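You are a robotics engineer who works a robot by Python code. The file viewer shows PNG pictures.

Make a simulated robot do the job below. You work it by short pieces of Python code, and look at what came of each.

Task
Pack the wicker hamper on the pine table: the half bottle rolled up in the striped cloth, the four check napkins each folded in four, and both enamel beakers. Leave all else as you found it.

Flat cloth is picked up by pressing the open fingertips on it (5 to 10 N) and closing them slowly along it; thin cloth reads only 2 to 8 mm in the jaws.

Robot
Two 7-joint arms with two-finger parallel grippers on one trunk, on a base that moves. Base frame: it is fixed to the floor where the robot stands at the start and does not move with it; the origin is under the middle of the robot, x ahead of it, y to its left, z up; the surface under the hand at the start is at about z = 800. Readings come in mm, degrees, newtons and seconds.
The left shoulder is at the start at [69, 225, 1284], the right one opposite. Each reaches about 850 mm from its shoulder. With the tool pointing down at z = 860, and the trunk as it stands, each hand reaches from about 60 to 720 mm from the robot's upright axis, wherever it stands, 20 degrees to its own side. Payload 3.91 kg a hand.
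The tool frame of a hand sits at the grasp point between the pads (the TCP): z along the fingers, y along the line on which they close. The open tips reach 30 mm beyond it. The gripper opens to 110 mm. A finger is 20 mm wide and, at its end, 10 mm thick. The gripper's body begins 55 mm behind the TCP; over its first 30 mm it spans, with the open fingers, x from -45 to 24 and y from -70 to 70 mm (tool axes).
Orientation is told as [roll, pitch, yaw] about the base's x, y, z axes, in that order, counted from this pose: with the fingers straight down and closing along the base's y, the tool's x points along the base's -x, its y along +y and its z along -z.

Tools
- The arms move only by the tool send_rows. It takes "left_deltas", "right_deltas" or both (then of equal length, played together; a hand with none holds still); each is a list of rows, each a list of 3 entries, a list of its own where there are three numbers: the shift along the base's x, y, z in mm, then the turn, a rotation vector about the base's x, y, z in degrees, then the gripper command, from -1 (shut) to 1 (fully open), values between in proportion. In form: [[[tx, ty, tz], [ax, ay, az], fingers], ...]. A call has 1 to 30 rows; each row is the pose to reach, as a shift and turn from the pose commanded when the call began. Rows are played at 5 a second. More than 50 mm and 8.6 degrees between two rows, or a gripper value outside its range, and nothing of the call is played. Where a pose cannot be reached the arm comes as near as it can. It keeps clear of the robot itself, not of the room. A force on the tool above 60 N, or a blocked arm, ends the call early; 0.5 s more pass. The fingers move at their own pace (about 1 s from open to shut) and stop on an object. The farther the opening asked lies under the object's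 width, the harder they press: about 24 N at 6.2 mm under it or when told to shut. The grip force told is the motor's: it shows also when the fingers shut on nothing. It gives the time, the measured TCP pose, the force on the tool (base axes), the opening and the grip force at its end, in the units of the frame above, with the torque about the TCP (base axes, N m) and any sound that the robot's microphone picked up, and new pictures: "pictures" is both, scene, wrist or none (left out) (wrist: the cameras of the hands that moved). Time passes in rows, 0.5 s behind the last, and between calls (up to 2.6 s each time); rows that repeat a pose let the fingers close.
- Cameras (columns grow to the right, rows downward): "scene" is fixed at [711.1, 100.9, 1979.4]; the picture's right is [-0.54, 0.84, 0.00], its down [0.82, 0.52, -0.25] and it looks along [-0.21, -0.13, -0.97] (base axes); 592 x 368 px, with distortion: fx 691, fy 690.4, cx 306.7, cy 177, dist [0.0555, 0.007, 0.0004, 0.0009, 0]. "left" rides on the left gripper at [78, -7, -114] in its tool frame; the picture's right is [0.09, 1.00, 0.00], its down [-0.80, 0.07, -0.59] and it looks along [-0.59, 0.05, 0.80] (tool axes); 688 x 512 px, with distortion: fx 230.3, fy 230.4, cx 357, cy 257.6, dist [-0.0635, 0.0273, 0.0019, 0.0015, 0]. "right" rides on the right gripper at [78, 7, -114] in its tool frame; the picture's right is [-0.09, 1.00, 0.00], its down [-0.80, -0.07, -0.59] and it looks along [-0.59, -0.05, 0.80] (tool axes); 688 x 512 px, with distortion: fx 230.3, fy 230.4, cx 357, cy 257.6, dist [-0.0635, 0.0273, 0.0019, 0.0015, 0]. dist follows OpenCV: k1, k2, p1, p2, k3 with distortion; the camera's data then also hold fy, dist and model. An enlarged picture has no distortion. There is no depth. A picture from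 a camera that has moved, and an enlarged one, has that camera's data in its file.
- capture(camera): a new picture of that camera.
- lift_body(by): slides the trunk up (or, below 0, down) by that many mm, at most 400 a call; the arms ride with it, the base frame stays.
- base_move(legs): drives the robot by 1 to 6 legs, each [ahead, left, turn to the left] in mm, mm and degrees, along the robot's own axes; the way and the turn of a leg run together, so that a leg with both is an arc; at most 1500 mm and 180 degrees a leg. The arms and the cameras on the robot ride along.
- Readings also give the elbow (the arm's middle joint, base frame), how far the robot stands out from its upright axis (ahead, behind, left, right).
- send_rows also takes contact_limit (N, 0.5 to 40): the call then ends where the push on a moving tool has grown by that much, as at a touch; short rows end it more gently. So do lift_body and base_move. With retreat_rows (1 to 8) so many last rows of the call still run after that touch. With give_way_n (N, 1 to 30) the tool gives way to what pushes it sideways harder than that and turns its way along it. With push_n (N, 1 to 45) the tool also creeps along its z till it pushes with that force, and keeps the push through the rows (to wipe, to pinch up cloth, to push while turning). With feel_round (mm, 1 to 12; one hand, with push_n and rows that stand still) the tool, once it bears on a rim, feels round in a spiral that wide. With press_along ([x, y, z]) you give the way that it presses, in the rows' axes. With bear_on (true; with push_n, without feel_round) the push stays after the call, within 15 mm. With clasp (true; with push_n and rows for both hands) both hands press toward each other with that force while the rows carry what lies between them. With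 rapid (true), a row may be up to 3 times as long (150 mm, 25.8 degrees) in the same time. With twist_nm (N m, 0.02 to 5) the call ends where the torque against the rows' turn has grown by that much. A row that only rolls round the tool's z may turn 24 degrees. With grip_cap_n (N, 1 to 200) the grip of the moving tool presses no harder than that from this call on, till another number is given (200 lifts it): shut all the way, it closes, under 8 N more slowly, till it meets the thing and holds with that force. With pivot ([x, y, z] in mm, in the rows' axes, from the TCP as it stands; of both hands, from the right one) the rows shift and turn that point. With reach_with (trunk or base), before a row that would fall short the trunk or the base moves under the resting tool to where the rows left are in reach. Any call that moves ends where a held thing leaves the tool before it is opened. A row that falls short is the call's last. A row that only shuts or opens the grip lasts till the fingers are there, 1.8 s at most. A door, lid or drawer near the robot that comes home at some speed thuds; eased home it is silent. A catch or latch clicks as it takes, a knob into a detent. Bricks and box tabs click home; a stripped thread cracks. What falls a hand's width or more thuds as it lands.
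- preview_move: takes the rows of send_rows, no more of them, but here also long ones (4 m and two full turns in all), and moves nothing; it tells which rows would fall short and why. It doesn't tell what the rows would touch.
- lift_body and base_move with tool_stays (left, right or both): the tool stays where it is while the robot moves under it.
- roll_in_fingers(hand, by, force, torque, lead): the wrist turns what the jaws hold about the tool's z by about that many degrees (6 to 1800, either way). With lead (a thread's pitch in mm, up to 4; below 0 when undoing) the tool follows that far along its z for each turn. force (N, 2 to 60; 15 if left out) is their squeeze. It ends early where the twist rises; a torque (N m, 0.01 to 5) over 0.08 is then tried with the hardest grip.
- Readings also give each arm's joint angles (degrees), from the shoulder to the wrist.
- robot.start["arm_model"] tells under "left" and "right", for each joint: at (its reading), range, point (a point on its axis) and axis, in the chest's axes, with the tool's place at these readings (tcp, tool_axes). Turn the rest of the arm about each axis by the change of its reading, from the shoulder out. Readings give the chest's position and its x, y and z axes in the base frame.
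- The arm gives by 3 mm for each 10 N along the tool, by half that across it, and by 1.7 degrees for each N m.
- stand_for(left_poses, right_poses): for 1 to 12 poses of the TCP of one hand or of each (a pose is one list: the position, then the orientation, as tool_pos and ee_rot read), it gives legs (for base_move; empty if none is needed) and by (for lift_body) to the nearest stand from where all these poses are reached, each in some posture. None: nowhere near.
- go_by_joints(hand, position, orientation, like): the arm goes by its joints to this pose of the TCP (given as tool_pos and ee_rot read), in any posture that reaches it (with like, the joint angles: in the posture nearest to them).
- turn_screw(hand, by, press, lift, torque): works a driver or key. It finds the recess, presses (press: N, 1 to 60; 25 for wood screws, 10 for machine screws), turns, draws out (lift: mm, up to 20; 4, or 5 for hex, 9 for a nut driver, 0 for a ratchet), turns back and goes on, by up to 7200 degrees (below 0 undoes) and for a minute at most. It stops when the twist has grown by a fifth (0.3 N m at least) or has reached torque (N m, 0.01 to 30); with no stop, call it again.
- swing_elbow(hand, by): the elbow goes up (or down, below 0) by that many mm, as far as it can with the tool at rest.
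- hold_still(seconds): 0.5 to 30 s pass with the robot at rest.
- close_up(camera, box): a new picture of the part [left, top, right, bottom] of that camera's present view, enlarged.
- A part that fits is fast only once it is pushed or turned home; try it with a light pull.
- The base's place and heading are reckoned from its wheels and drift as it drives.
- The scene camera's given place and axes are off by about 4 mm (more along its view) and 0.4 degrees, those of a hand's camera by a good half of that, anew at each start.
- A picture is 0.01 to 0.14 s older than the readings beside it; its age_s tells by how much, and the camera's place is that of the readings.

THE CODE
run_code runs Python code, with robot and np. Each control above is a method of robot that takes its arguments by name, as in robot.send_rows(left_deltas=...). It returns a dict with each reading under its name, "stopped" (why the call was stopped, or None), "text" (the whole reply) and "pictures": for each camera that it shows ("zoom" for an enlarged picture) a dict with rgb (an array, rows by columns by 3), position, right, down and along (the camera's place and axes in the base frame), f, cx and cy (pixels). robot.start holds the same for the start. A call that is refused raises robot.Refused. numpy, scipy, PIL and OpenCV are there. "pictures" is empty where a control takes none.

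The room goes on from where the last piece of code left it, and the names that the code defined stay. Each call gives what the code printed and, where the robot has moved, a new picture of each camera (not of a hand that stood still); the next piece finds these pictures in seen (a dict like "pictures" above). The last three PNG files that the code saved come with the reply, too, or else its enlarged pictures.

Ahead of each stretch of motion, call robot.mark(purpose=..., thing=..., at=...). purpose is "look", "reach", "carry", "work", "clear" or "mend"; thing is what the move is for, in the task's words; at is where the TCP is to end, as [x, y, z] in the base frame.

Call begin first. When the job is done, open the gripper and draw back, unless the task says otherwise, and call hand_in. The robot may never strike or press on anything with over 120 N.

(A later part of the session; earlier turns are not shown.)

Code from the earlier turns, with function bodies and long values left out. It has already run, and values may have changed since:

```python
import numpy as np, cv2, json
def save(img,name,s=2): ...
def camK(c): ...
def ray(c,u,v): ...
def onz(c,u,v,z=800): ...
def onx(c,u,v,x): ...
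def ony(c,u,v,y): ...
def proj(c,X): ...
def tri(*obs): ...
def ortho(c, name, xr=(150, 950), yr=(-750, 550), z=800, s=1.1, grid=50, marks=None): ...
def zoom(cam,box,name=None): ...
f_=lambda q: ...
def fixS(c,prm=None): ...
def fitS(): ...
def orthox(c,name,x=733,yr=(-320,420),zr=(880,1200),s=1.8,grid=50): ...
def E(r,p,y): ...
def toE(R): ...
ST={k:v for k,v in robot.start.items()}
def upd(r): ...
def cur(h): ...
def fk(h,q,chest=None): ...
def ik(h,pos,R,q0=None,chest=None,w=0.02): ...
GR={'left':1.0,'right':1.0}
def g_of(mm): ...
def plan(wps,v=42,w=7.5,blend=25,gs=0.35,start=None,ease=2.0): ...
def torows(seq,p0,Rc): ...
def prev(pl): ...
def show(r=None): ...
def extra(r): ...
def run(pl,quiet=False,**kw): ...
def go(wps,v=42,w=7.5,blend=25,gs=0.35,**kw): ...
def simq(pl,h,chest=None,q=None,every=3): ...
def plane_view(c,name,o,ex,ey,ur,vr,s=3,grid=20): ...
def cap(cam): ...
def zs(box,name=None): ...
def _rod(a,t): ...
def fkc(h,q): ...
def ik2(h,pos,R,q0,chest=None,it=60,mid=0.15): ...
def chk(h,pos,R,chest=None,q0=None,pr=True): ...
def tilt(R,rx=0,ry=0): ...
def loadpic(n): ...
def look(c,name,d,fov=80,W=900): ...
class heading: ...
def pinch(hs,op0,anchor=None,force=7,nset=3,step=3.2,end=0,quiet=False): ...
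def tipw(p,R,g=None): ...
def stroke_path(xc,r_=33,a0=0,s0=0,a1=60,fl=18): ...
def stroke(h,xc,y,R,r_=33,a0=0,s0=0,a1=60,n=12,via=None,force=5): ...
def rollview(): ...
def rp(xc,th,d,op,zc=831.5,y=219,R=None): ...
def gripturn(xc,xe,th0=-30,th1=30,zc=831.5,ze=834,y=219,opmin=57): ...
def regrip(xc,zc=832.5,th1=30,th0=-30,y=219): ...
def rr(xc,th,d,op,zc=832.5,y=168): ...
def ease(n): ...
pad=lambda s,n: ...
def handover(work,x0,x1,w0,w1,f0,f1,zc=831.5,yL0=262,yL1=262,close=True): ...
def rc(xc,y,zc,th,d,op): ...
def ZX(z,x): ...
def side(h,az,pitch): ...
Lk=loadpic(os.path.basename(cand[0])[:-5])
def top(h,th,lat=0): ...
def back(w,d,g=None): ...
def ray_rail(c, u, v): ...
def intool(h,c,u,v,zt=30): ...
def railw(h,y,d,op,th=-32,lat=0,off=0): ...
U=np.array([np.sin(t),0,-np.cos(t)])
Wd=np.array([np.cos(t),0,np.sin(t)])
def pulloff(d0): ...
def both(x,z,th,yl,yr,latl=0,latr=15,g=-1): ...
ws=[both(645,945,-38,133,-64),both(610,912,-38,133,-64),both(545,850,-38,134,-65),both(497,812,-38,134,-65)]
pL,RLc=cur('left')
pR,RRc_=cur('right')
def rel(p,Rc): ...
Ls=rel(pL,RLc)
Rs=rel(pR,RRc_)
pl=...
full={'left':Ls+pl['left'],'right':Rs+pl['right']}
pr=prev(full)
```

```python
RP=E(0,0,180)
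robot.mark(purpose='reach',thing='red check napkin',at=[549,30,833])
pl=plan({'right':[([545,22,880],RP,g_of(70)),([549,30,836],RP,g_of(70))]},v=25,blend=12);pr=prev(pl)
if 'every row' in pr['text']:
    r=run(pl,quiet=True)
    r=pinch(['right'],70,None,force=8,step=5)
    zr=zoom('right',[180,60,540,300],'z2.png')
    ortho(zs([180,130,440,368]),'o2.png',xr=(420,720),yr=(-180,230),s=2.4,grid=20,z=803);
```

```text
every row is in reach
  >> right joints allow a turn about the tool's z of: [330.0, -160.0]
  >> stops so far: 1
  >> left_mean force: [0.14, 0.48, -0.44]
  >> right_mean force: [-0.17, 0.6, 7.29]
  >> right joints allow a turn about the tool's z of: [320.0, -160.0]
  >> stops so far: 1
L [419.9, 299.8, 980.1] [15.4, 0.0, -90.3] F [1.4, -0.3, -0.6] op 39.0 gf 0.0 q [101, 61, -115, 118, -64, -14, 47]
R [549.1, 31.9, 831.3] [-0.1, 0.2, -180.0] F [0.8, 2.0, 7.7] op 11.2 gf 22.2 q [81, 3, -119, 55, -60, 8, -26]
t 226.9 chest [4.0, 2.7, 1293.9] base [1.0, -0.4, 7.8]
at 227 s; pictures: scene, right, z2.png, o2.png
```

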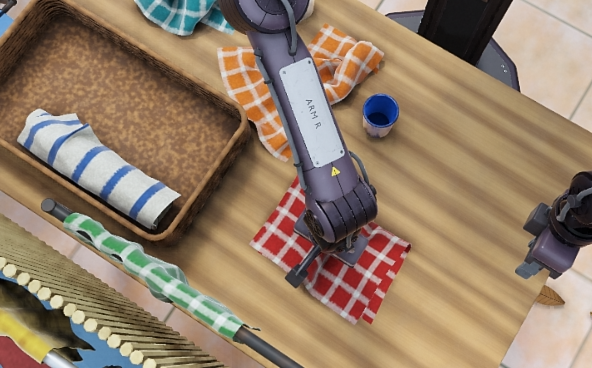

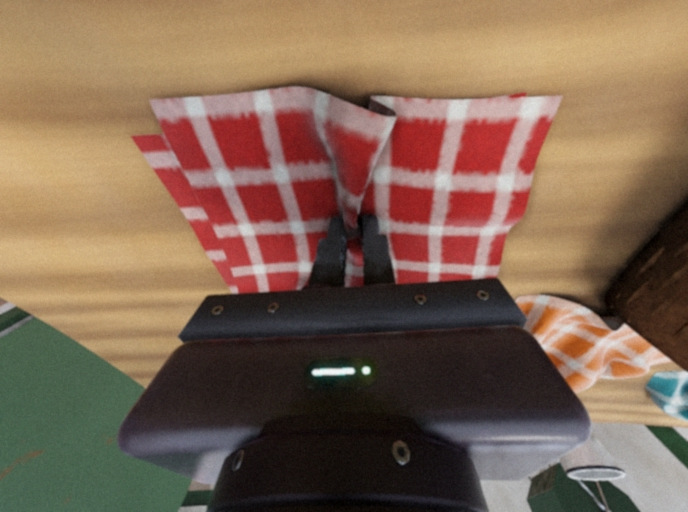

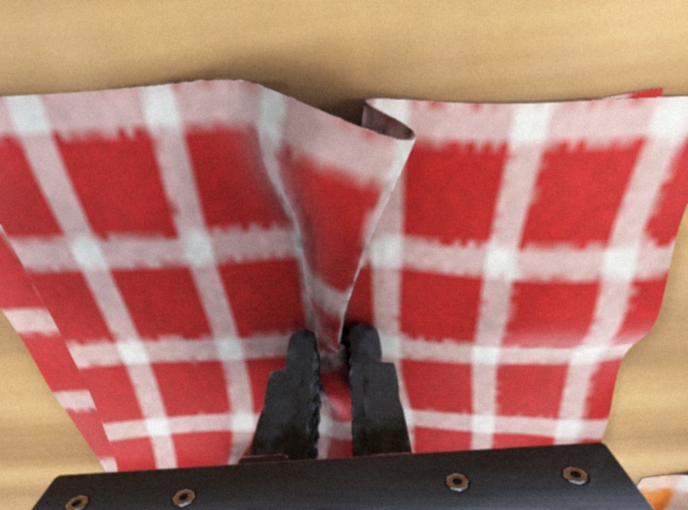

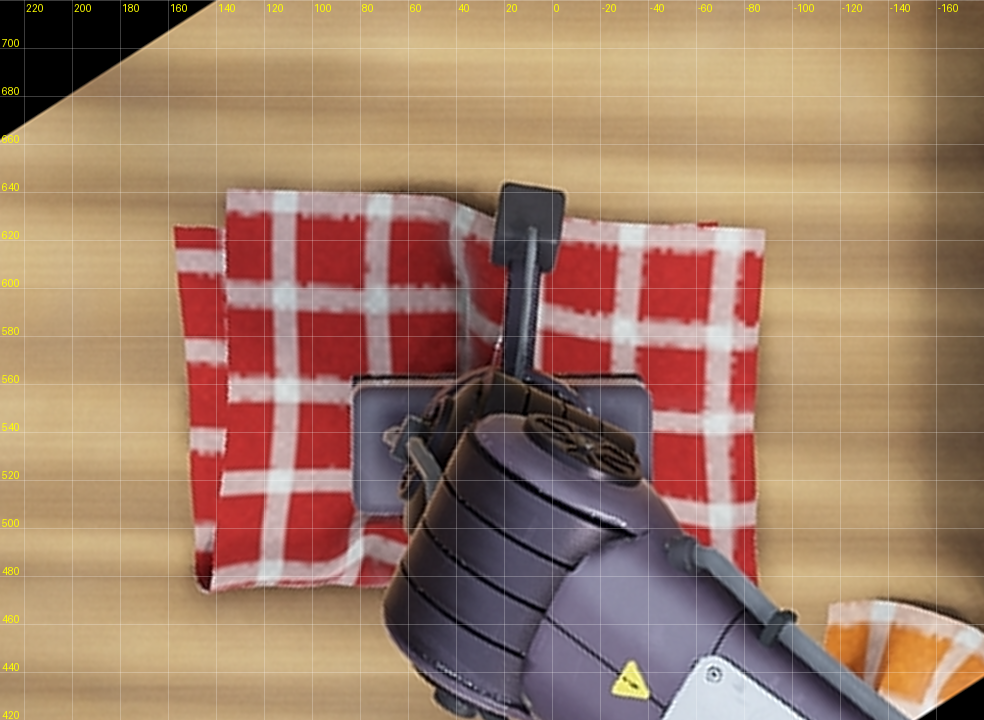

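```python
robot.mark(purpose='carry',thing='red check napkin',at=[535,-350,845])
r=go({'right':[([549,30,870],RP,-1),([543,15,975],tilt(RP,0,-4),-1)]},v=18,blend=10)
zr=zoom('right',[180,60,540,300],'z2.png');zl=zoom('left',[270,190,440,300],'z1.png');zs([200,130,420,330],'z3.png');
```

```text
>> right joints allow a turn about the tool's z of: [190.0, -170.0]
  >> stops so far: 1
L [420.3, 299.7, 980.0] [15.4, 0.0, -90.3] F [0.6, 1.7, 1.1] op 39.0 gf 0.0 q [101, 61, -115, 119, -64, -14, 47]
R [542.8, 13.9, 971.5] [0.2, 3.8, 180.0] F [0.5, -0.3, -0.8] op 2.4 gf 24.0 q [96, 15, -110, 79, -72, 5, -18]
t 229.3 chest [5.2, 2.1, 1293.9] base [1.0, -0.4, 7.8]
at 230 s; pictures: scene, right, z2.png, z1.png, z3.png
```

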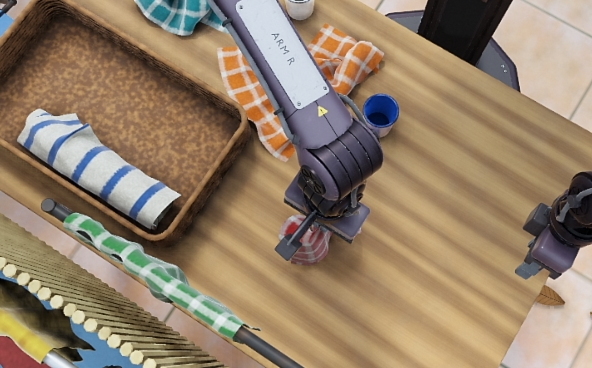

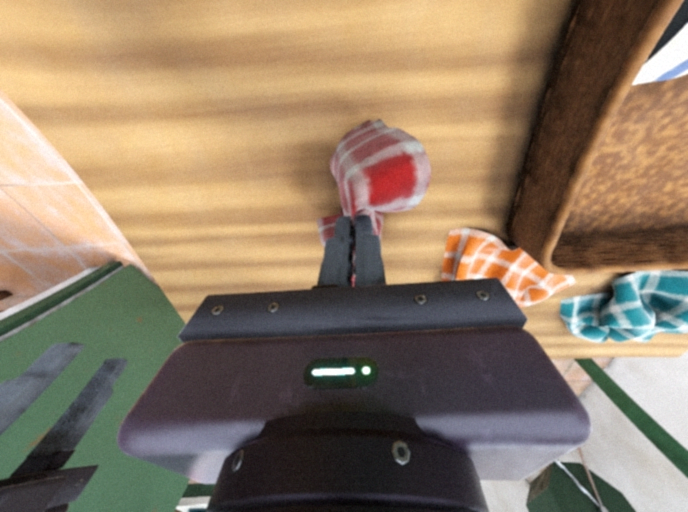

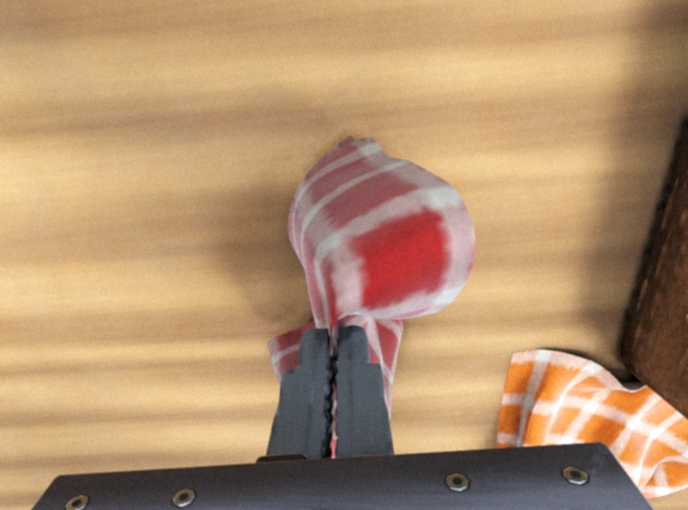

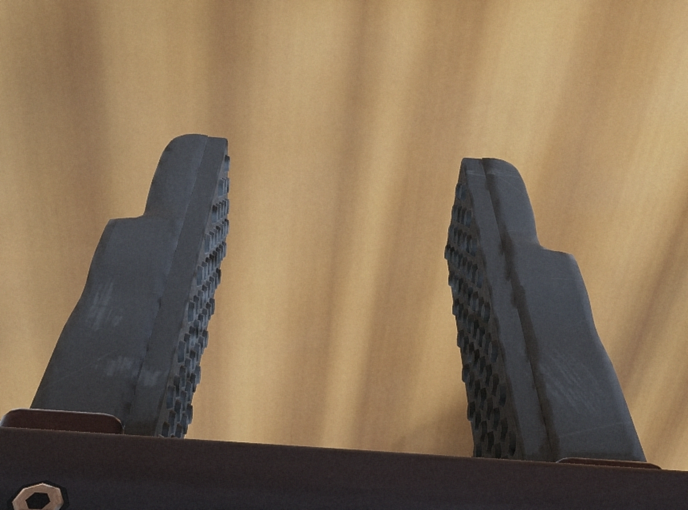

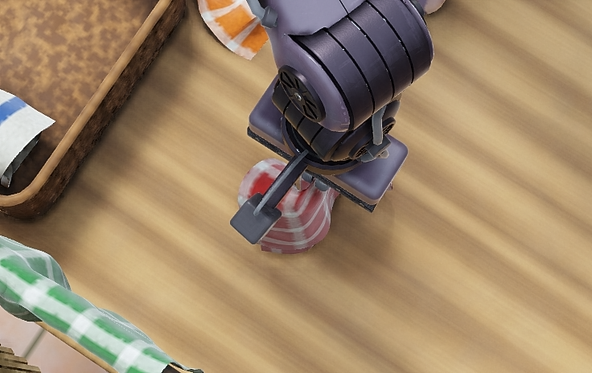

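```python
robot.mark(purpose='look',thing='red check napkin',at=[500,230,905])
pl=plan({'left':[([500,230,905],E(0,-42,-85),g_of(40))]});pr=prev(pl)
if 'every row' in pr['text']:
    r=run(pl)
    Lc=cap('left');uv=proj(Lc,[543,14,870])[0];print(uv)
    zl=zoom('left',[uv[0]-90,uv[1]-80,uv[0]+90,uv[1]+70])
    look(zl,'z1.png',np.array([543,14,870])-Lc['position'],fov=42,W=800)
```

```text
every row is in reach
  >> left joints allow a turn about the tool's z of: [230.0, -160.0]
  >> stops so far: 1
L [500.3, 230.3, 904.6] [-0.4, -42.0, -84.8] F [-1.0, 1.1, 1.0] op 39.0 gf 0.1 q [80, 47, -110, 79, -38, 34, 37]
R [543.0, 13.6, 971.3] [0.2, 3.8, 180.0] F [-0.1, 0.7, -1.1] op 2.4 gf 24.0 q [96, 15, -110, 79, -72, 5, -18]
t 232.8 chest [5.7, 2.2, 1293.9] base [1.0, -0.4, 7.8]
[364.18498564 261.0112812 ]
at 233 s; pictures: scene, left, z1.png
```

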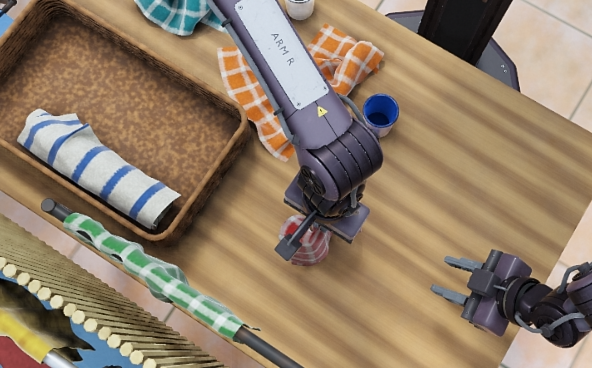

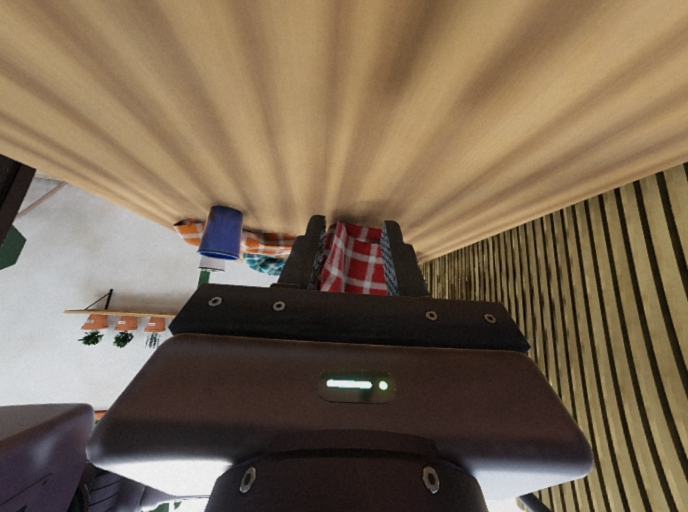

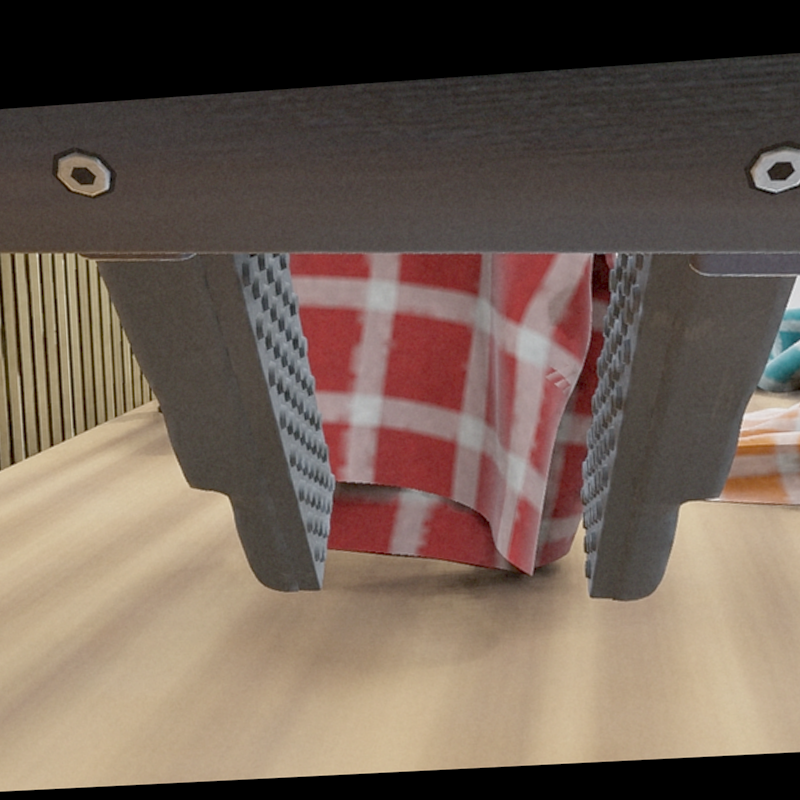

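```python
R270=E(0,0,270)
robot.mark(purpose='mend',thing='red check napkin',at=[475,15,842])
pl=plan({'right':[tipw([590,12,952],tilt(E(0,0,235),0,-15),-1),tipw([620,12,945],tilt(R270,0,-25),-1)]},v=20,w=6);
p2=plan({'right':[tipw([600,12,915],tilt(R270,0,-28),-1),tipw([490,12,820],tilt(R270,0,-36),-1)]},v=16,blend=8,start={'right':pl['right'][-1]})
pl['right']+=p2['right'];pr=prev(pl)
if 'every row' in pr['text']:
    r=run(pl)
    zr=zoom('right',[180,60,620,300],'z2.png');zl=zoom('left',[270,180,440,300],'z1.png')
    ortho(zs([180,130,440,368]),'o2.png',xr=(420,720),yr=(-180,230),s=2.4,grid=20,z=805);
```

```text
every row is in reach
  >> right joints allow a turn about the tool's z of: [300.0, -90.0]
  >> stops so far: 1
  >> right joints allow a turn about the tool's z of: [360.0, -100.0]
  >> stops so far: 1
L [500.1, 230.3, 904.4] [-0.4, -42.0, -84.7] F [-1.0, -0.6, -0.8] op 39.0 gf 0.1 q [80, 47, -110, 79, -38, 34, 37]
R [472.0, 11.8, 844.2] [36.0, 0.0, -90.3] F [1.0, 1.9, -0.1] op 2.4 gf 23.6 q [84, 9, -128, 97, -55, -46, -84]
t 240.2 chest [5.2, 2.4, 1294.6] base [1.1, -0.4, 7.8]
at 241 s; pictures: scene, right, z2.png, z1.png, o2.png
```

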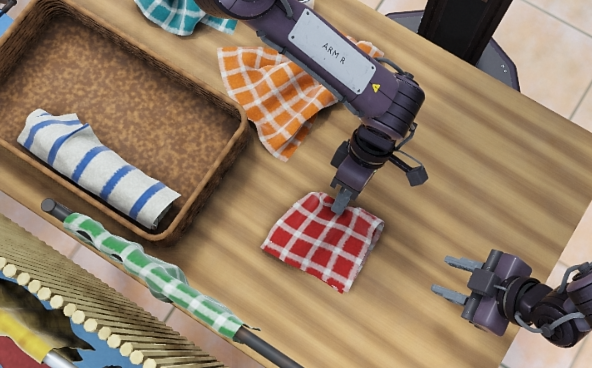

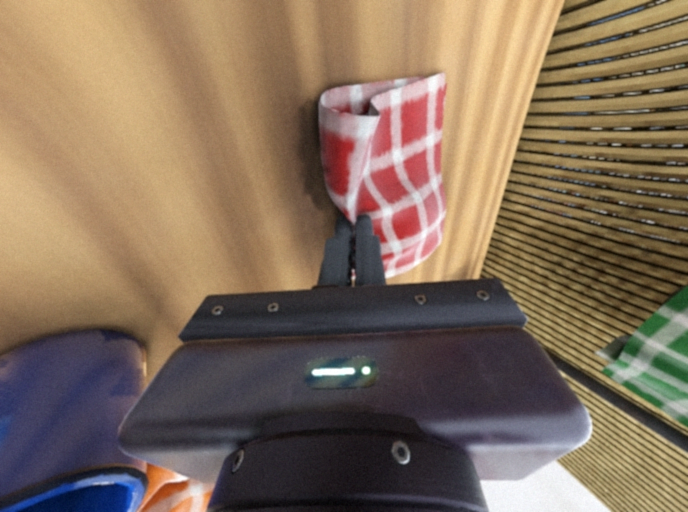

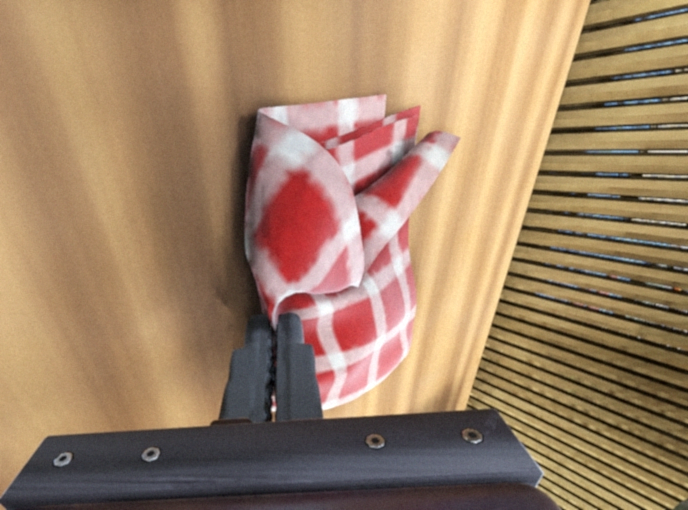

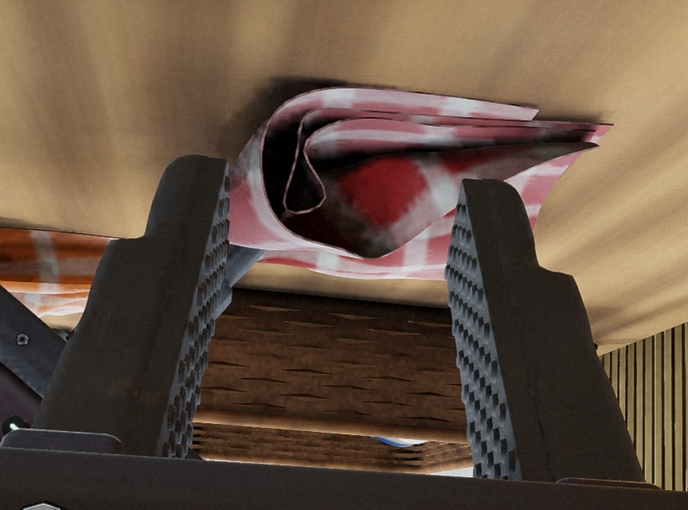

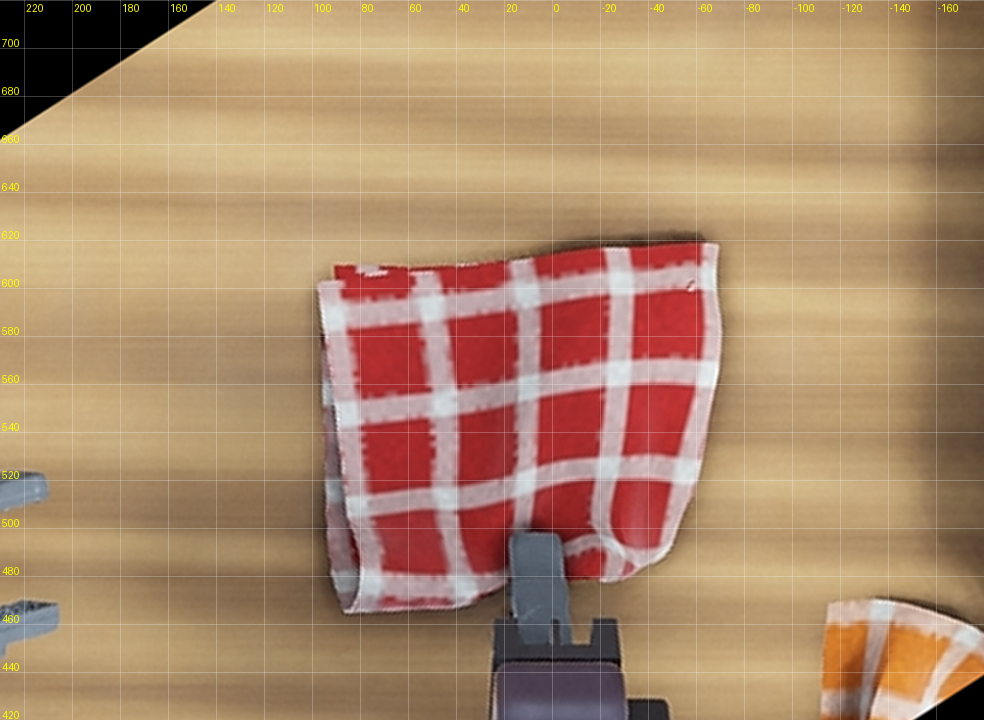

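```python
def hamperlay(R,y,floor=807,xe=486,th_end=-12):
    return [tipw([622,y,floor+158],tilt(R,0,-24),-1),tipw([598,y,floor+116],tilt(R,0,-24),-1),tipw([535,y,floor+56],tilt(R,0,-20),-1),tipw([xe,y,floor+20],tilt(R,0,th_end),-1)]
pl=plan({'right':[tipw([540,8,880],tilt(R270,0,-32),-1),tipw([590,-20,1000],tilt(R270,0,-26),-1),tipw([600,-140,1050],tilt(R270,0,-26),-1),tipw([615,-285,1045],tilt(R270,0,-25),-1),hamperlay(R270,-294)[0]]},v=26,blend=20)
p2=plan({'right':hamperlay(R270,-294)[1:]},v=16,blend=8,start={'right':pl['right'][-1]})
full={'right':pl['right']+p2['right']};pr=prev(full);simq(full,'right');
```

```text
every row is in reach
0 [479.  11. 852.] [  85.   10. -128.   97.  -54.  -44.  -86.] 0.0 0.0 elbow [ 399. -207. 1259.]
3 [524.   6. 911.] [  94.   15. -124.   97.  -56.  -32.  -92.] 0.0 0.0 elbow [ 400. -234. 1302.]
6 [555.  -9. 977.] [ 101.   21. -119.   98.  -60.  -21.  -96.] 0.0 0.0 elbow [ 393. -262. 1342.]
9 [ 578.  -40. 1034.] [ 108.   27. -117.   99.  -64.  -13. -102.] 0.0 0.0 elbow [ 379. -295. 1371.]
12 [ 584. -108. 1064.] [ 113.   40. -118.  104.  -64.  -10. -110.] 0.0 0.0 elbow [ 349. -355. 1382.]
15 [ 591. -180. 1076.] [ 117.   51. -121.  105.  -64.   -9. -120.] 0.0 0.0 elbow [ 313. -406. 1378.]
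18 [ 599. -255. 1073.] [ 119.   61. -124.  103.  -62.   -7. -133.] 0.0 0.0 elbow [ 278. -443. 1363.]
21 [ 607. -290. 1027.] [ 115.   64. -127.   98.  -55.   -8. -140.] 0.0 0.0 elbow [ 274. -450. 1346.]
24 [ 607. -294.  987.] [ 110.   63. -129.   96.  -50.   -9. -141.] 0.0 0.0 elbow [ 282. -447. 1335.]
27 [ 584. -294.  949.] [ 106.   64. -131.   99.  -45.  -12. -141.] 0.0 0.0 elbow [ 277. -452. 1323.]
30 [ 552. -294.  918.] [ 103.   66. -133.  102.  -42.  -15. -141.] 0.0 0.0 elbow [ 271. -457. 1313.]
33 [ 520. -294.  887.] [ 100.   67. -134.  104.  -40.  -16. -141.] 0.0 0.0 elbow [ 268. -459. 1305.]
36 [ 485. -294.  860.] [  97.   66. -136.  104.  -41.  -14. -139.] 0.0 0.0 elbow [ 273. -456. 1299.]
37 [ 480. -294.  856.] [  97.   65. -136.  104.  -42.  -14. -139.] 0.0 0.0 elbow [ 274. -456. 1298.]
at 241 s; pictures: scene
```

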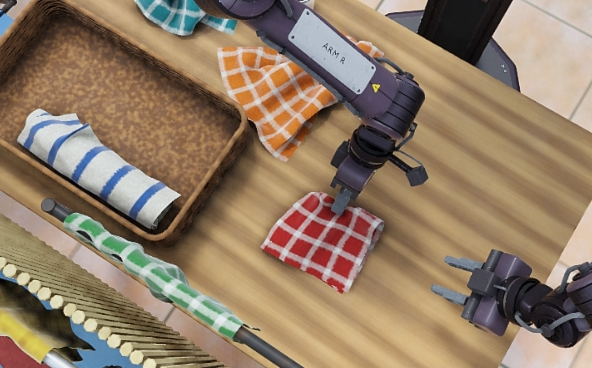

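```python
robot.mark(purpose='carry',thing='red check napkin',at=[480,-296,856])
pl=plan({'right':[tipw([540,8,880],tilt(R270,0,-32),-1),tipw([590,-20,1000],tilt(R270,0,-26),-1),tipw([600,-140,1050],tilt(R270,0,-26),-1),tipw([615,-287,1045],tilt(R270,0,-25),-1),hamperlay(R270,-296)[0]]},v=26,blend=20)
r=run(pl,quiet=True)
zr=zoom('right',[180,60,620,300],'z1.png')
r=go({'right':hamperlay(R270,-296)[1:]},v=15,blend=8);print(ST['right_elbow'])
zr=zoom('right',[180,60,620,300],'z2.png')
def hamview(z=815,name='o2.png'): ortho(zs([0,0,280,260]),name,xr=(420,730),yr=(-640,-170),s=2.2,grid=20,z=z)
hamview()
```

```text
>> right joints allow a turn about the tool's z of: [320.0, -30.0]
  >> stops so far: 1
  >> right joints allow a turn about the tool's z of: [320.0, -30.0]
  >> stops so far: 1
L [500.5, 228.8, 905.0] [-0.4, -41.9, -84.7] F [-1.0, 0.3, -0.6] op 39.0 gf 0.0 q [80, 47, -110, 79, -39, 34, 37]
R [479.3, -296.2, 856.2] [12.3, -0.1, -90.1] F [0.7, 0.1, 1.0] op 2.5 gf 24.0 q [89, 69, -125, 104, -46, -17, -142]
t 250.6 chest [4.9, 0.1, 1293.7] base [1.1, -0.4, 7.8]
[257.0, -469.0, 1279.9]
at 251 s; pictures: scene, right, z1.png, z2.png, o2.png
```

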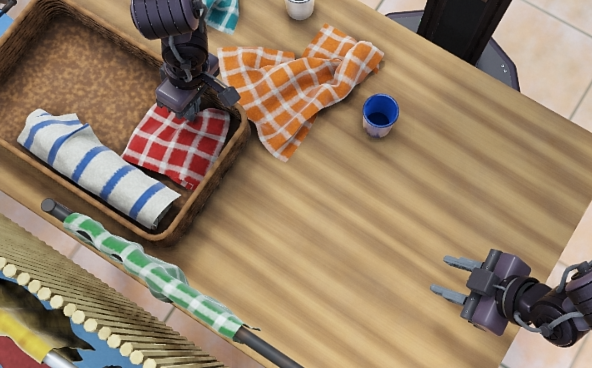

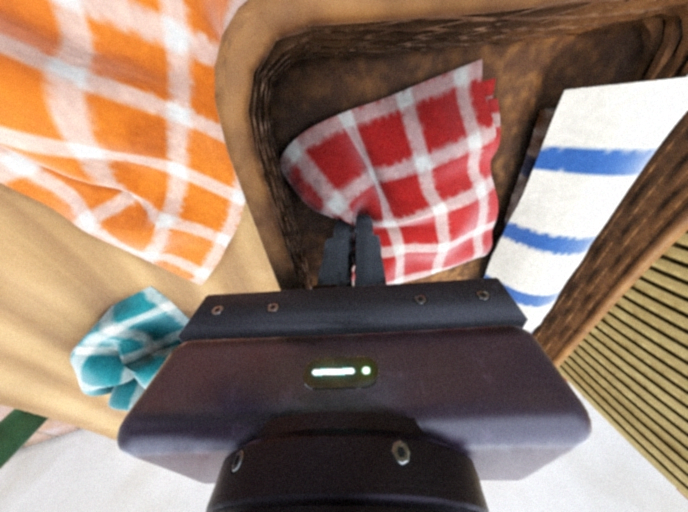

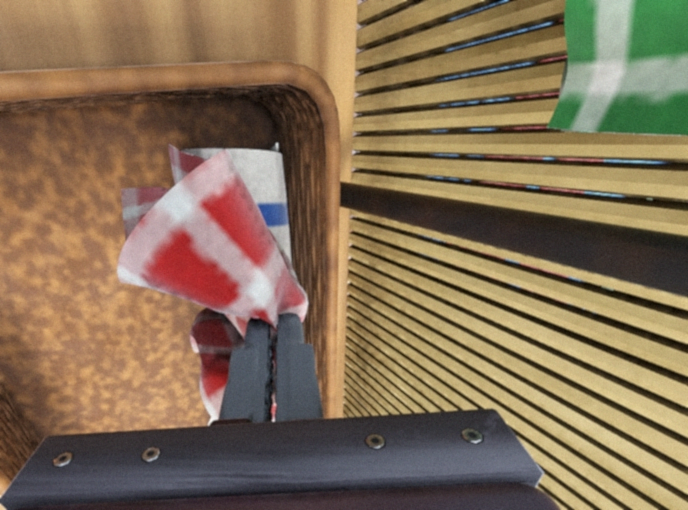

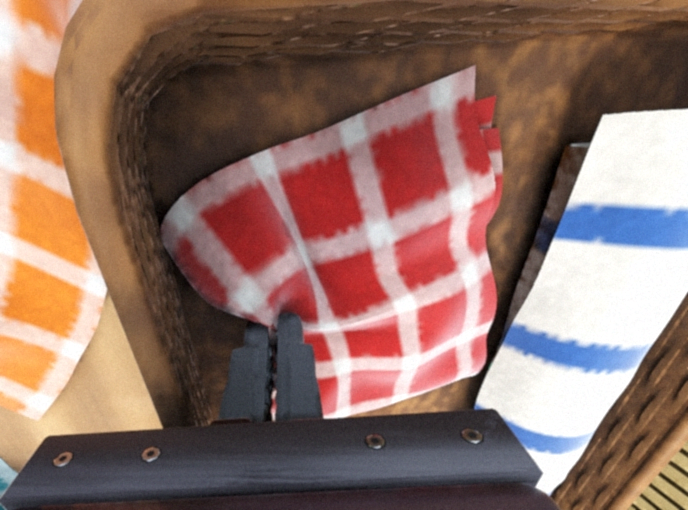

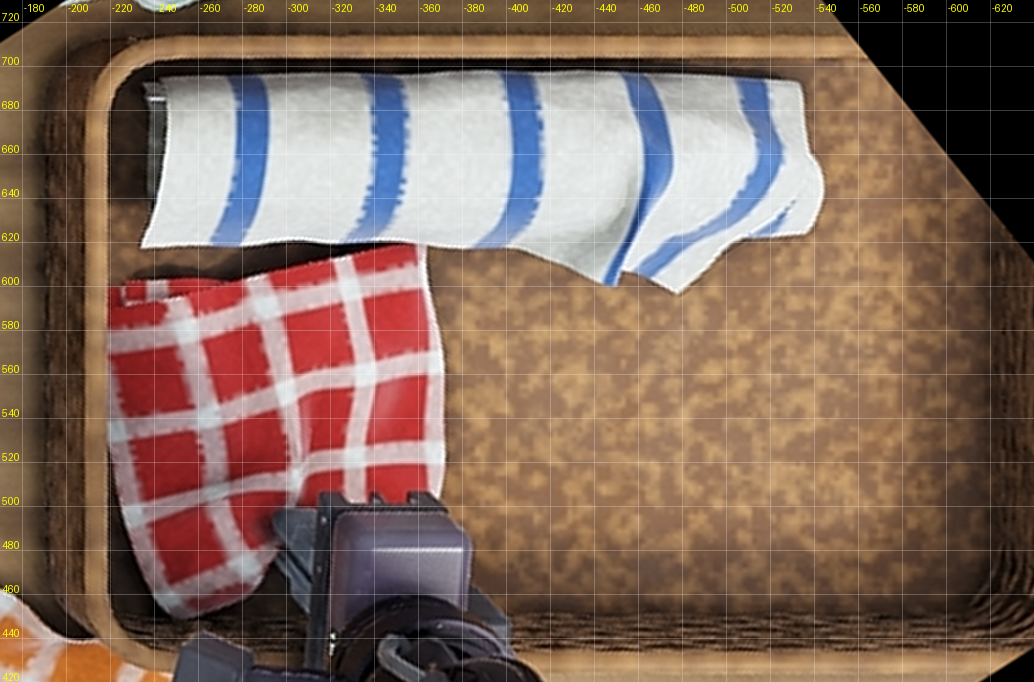

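```python
robot.mark(purpose='clear',thing='red check napkin',at=[490,-270,990])
y=-296
seq=[tipw([482,y,822],tilt(R270,0,-7),-1),tipw([481,y,821],tilt(R270,0,-4),g_of(7)),tipw([481,y,823],tilt(R270,0,-3),g_of(15)),tipw([480,y,832],tilt(R270,0,-3),g_of(18)),tipw([479,y,848],tilt(R270,0,-3),g_of(18))]
seq+=plan({'right':[tipw([482,y,900],tilt(R270,0,-3),g_of(20)),tipw([500,-270,960],tilt(E(0,0,250),0,-8),g_of(30))]},v=25,start={'right':seq[-1]})['right']
r=run({'right':seq})
zr=zoom('right',[180,60,620,300],'z2.png');hamview()
```

```text
>> right joints allow a turn about the tool's z of: [280.0, -60.0]
  >> stops so far: 1
L [500.5, 229.0, 905.0] [-0.4, -41.9, -84.7] F [0.4, -0.9, -0.5] op 39.0 gf 0.0 q [80, 47, -110, 79, -39, 34, 37]
R [496.2, -269.5, 990.2] [7.2, 2.8, -109.8] F [0.5, 0.6, -1.4] op 28.6 gf 0.0 q [105, 69, -115, 110, -72, -5, -112]
t 253.4 chest [5.0, 0.2, 1293.4] base [1.0, -0.4, 7.8]
at 253 s; pictures: scene, right, z2.png, o2.png
```

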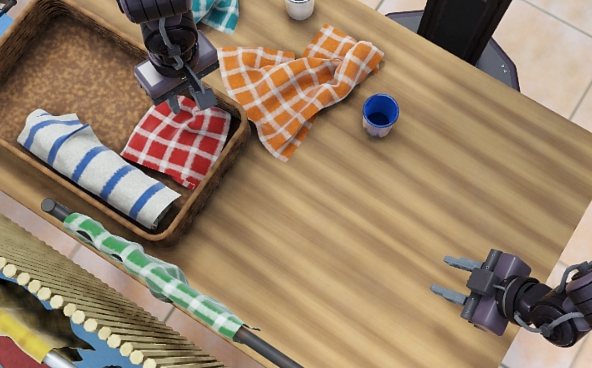

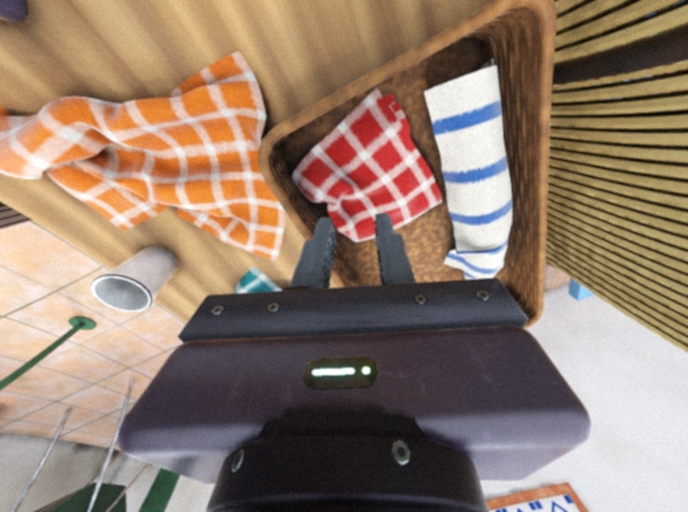

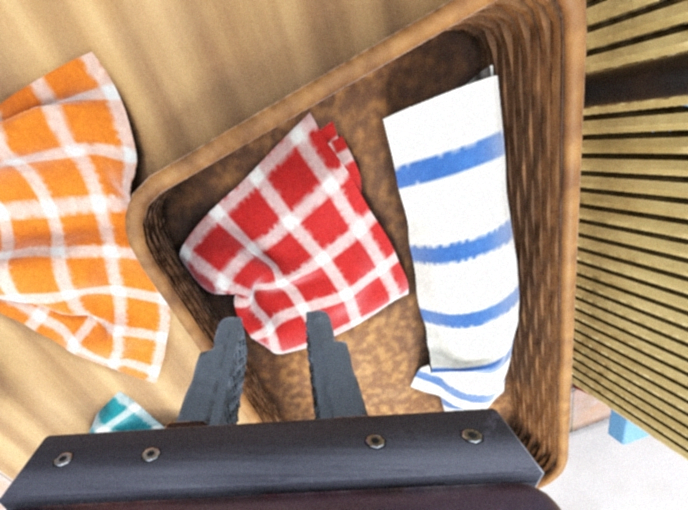

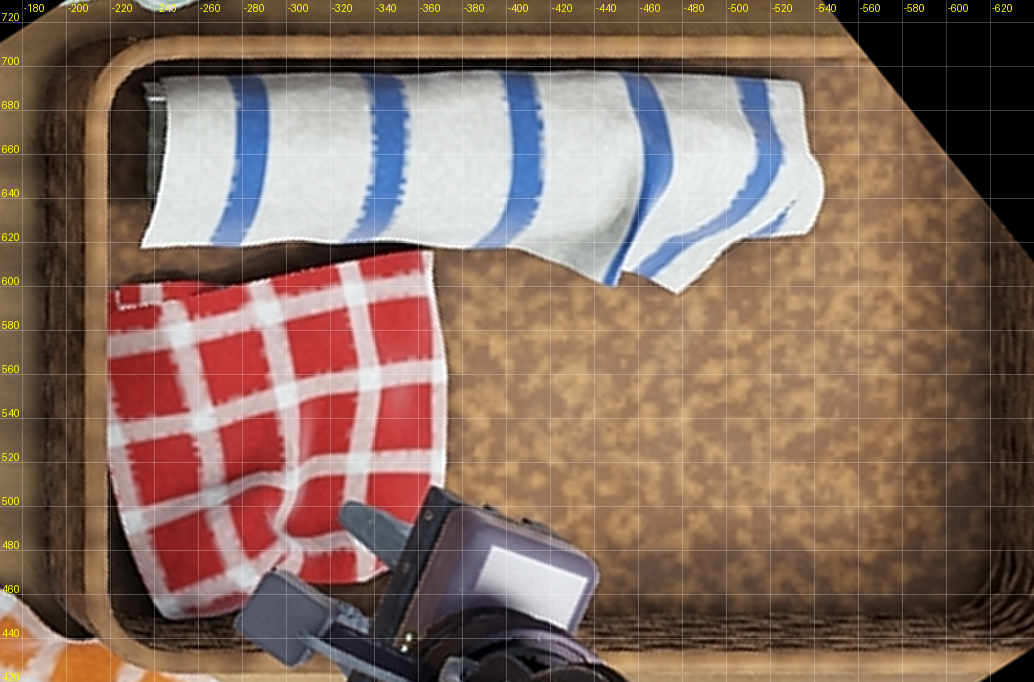

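```python
robot.mark(purpose='reach',thing='green check napkin',at=[729,-212,1160])
pl=plan({'left':[([520,160,1050],top('left',-20,22),g_of(50)),([600,40,1215],top('left',-32,15),g_of(50)),railw('left',-8,-70,50,lat=15)],
         'right':[([540,-235,1110],tilt(E(0,0,170),0,-22),g_of(45)),([610,-212,1220],tilt(E(0,0,105),0,-32),g_of(50)),railw('right',-212,-70,50,lat=0)]},blend=30)
pr=prev(pl);simq(pl,'right');
if 'every row' in pr['text']:
    r=run(pl);print(ST['right_elbow'])
    zl=zoom('left',[220,60,500,300],'z1.png');zr=zoom('right',[220,60,500,300],'z2.png')
```

```text
every row is in reach
0 [ 498. -268.  995.] [ 105.   69. -115.  109.  -72.   -4. -110.] 0.0 0.0 elbow [ 261. -466. 1318.]
3 [ 509. -259. 1026.] [ 107.   70. -111.  111.  -73.   -4.  -88.] 0.0 0.0 elbow [ 254. -469. 1321.]
6 [ 521. -250. 1058.] [ 109.   70. -108.  113.  -75.   -5.  -66.] 0.0 0.0 elbow [ 253. -469. 1326.]
9 [ 532. -241. 1089.] [ 111.   68. -105.  114.  -77.   -6.  -42.] 0.0 0.0 elbow [ 258. -465. 1334.]
12 [ 548. -232. 1123.] [ 112.   66. -102.  112.  -80.   -7.  -19.] 0.0 0.0 elbow [ 267. -458. 1344.]
15 [ 571. -225. 1158.] [114.  63. -99. 109. -81.  -6.   1.] 0.0 0.0 elbow [ 275. -450. 1353.]
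18 [ 594. -217. 1194.] [115.  60. -97. 104. -82.  -7.  21.] 0.0 0.0 elbow [ 286. -438. 1364.]
21 [ 640. -212. 1221.] [115.  53. -96.  92. -82.  -7.  37.] 0.0 0.0 elbow [ 309. -412. 1377.]
23 [ 687. -212. 1225.] [114.  46. -96.  79. -79.  -7.  39.] 0.0 0.0 elbow [ 330. -385. 1380.]
  >> left joints allow a turn about the tool's z of: [260.0, -190.0]
  >> right joints allow a turn about the tool's z of: [130.0, -230.0]
  >> stops so far: 1
L [688.1, 17.6, 1224.4] [32.5, -12.6, -98.3] F [-2.1, 0.2, -0.2] op 49.1 gf 0.0 q [113, 1, -102, 53, -61, 13, 47]
R [686.8, -213.3, 1223.3] [-31.7, 0.2, 90.0] F [1.0, 2.5, -0.6] op 48.6 gf 0.0 q [123, 45, -111, 82, -73, 0, 44]
t 259.4 chest [6.3, -1.0, 1293.4] base [1.0, -0.4, 7.8]
[317.0, -385.0, 1410.0]
at 259 s; pictures: scene, right, left, z1.png, z2.png
```

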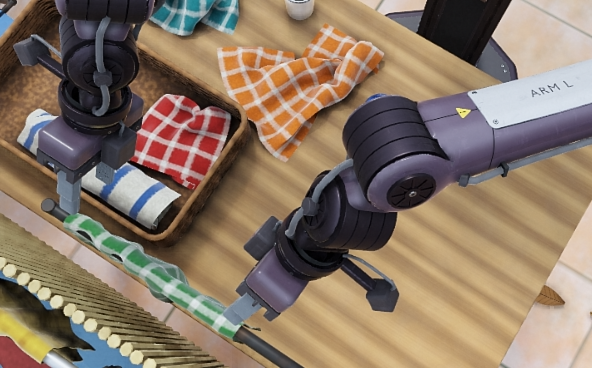

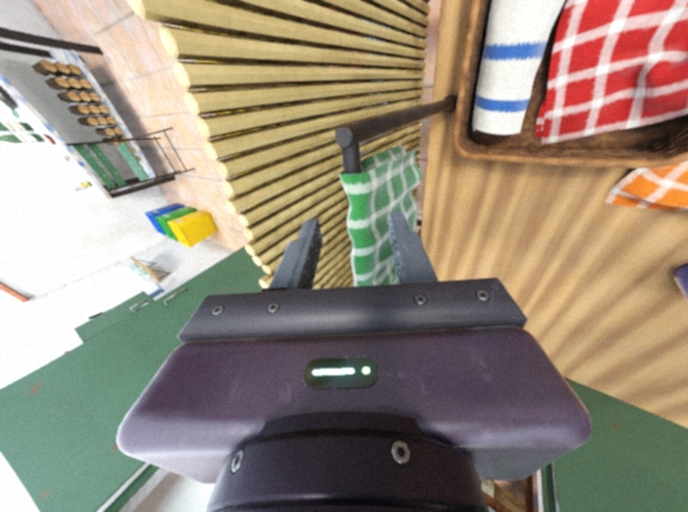

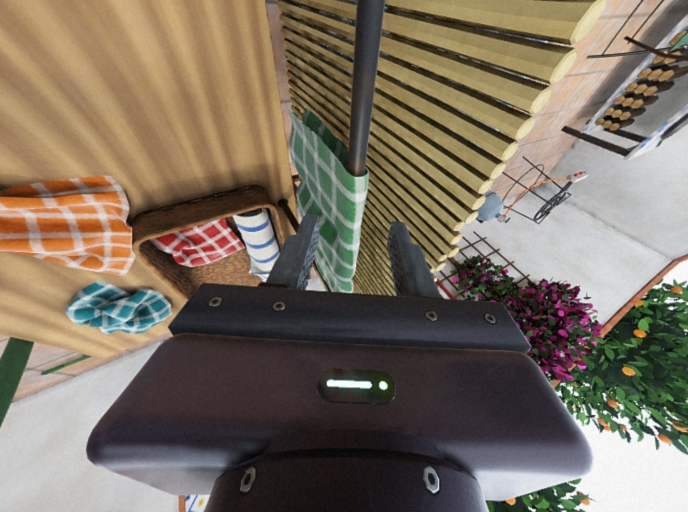

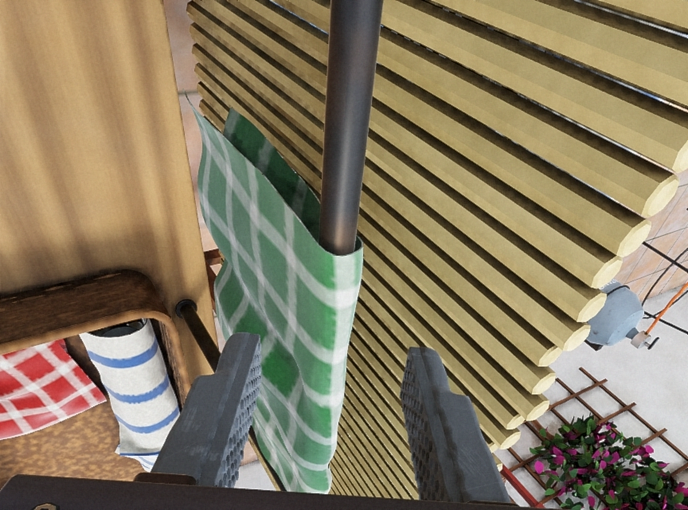

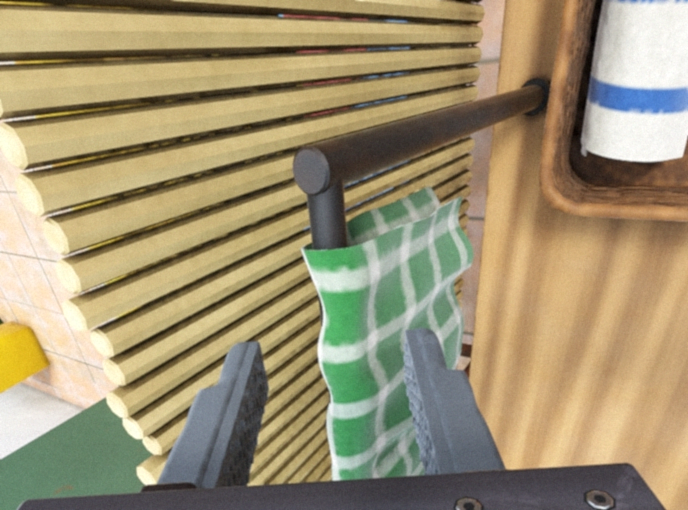

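```python
print('fold ends',onz(zl,343,254,1147).round(0),onz(zr,330,249,1147).round(0),'post',onz(zr,312,170,1148).round(0))
print('rail by left',onz(zl,346,170,1140).round(1),'by right',onz(zr,328,215,1140).round(1))
kk=lambda y,z,x=733:(Lk,*proj(Lk,[x,y,z])[0])
print('front left',tri((zl,187,94),kk(21,989)),'back left',tri((zl,230,108),kk(31,1002)))
print('front right',tri((zr,461,197),kk(-228,1003)))
print('back right',[(x,onx(zr,430,187,x).round(0)) for x in(745,750,755)], tri((zr,430,187),kk(-198,990)))
zr2=zoom('right',[340,125,440,200],'z1.png')
```

```text
fold ends [ 736.   10. 1147.] [ 736. -232. 1147.] post [ 741. -263. 1148.]
rail by left [ 738.3   41.2 1140. ] by right [ 740.5 -244.2 1140. ]
front left (array([725.94320153,  23.51246279, 988.19905927]), [1.9, 1.9]) back left (array([ 744.88954483,   20.32679328, 1004.76238968]), [2.2, 2.2])
front right (array([ 729.98929682, -223.48451465, 1002.5590086 ]), [0.6, 0.6])
back right [(745, array([ 745., -232., 1019.])), (750, array([ 750., -229., 1007.])), (755, array([ 755., -227.,  995.]))] (array([ 756.11082016, -226.00847904,  993.69181714]), [0.9, 0.9])
at 259 s; pictures: z1.png
```

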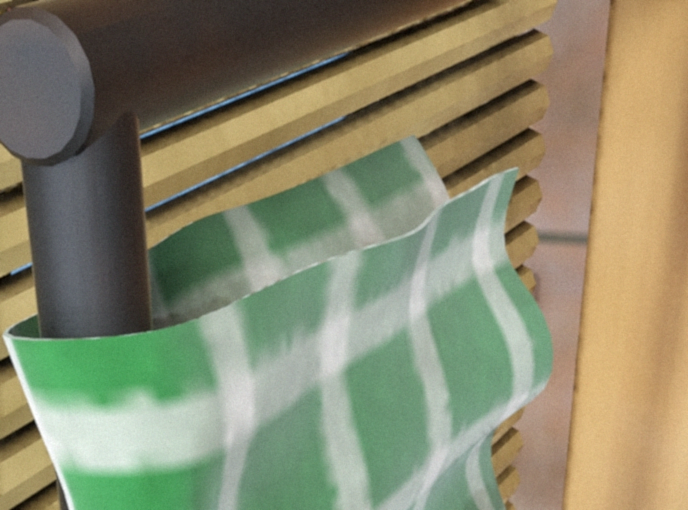

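```python
r=go({'left':[railw('left',-16,-25,44,lat=15),railw('left',-16,11,40,lat=15)],'right':[railw('right',-206,-25,44),railw('right',-206,3,40,off=4)]},v=16,blend=5,quiet=True)
robot.mark(purpose='work',thing='green check napkin',at=[736,-206,1155])
p0,Rc=cur('right');g=GR['right']
r=run({'right':[(p0+Wd*k,Rc,g) for k in(2.5,4.5,6,7.2,8.4,9.6,10.8)]},contact_limit=5,quiet=True)
p1,_=cur('right');mv=(p1-p0)@Wd;print('moved',mv)
r=run({'right':[(p1+U*k,Rc,g) for k in(2,5,7.5,9)]})
zl=zoom('left',[280,140,440,290],'z1.png');zr=zoom('right',[280,90,470,290],'z2.png')
```

```text
>> left joints allow a turn about the tool's z of: [250.0, -210.0]
  >> right joints allow a turn about the tool's z of: [140.0, -230.0]
  >> stops so far: 1
  >> right joints allow a turn about the tool's z of: [140.0, -230.0]
  >> stops so far: 1
  >> stopped in row 7 (right hand): the force on the tool changed by as much as was asked; the commanded pose now lies on the row's line, as far along as the tool got
STOPPED stopped in row 7 (right hand): the force on the tool changed by as much as was asked; the commanded pose now lies on the row's line, as far along as the tool got
moved 7.0596236945627036
  >> right joints allow a turn about the tool's z of: [140.0, -230.0]
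  >> stops so far: 1
L [731.7, -12.7, 1156.1] [33.1, -12.9, -98.0] F [0.1, 0.0, 0.8] op 39.6 gf 0.0 q [104, -13, -108, 31, -54, 16, 43]
R [738.5, -205.5, 1162.2] [-32.2, -0.4, 90.0] F [-1.5, 2.2, -2.7] op 40.0 gf 1.2 q [114, 39, -114, 71, -63, 0, 41]
t 265.2 chest [6.6, -1.4, 1293.2] base [1.1, -0.4, 7.8]
at 266 s; pictures: scene, right, left, z1.png, z2.png
```

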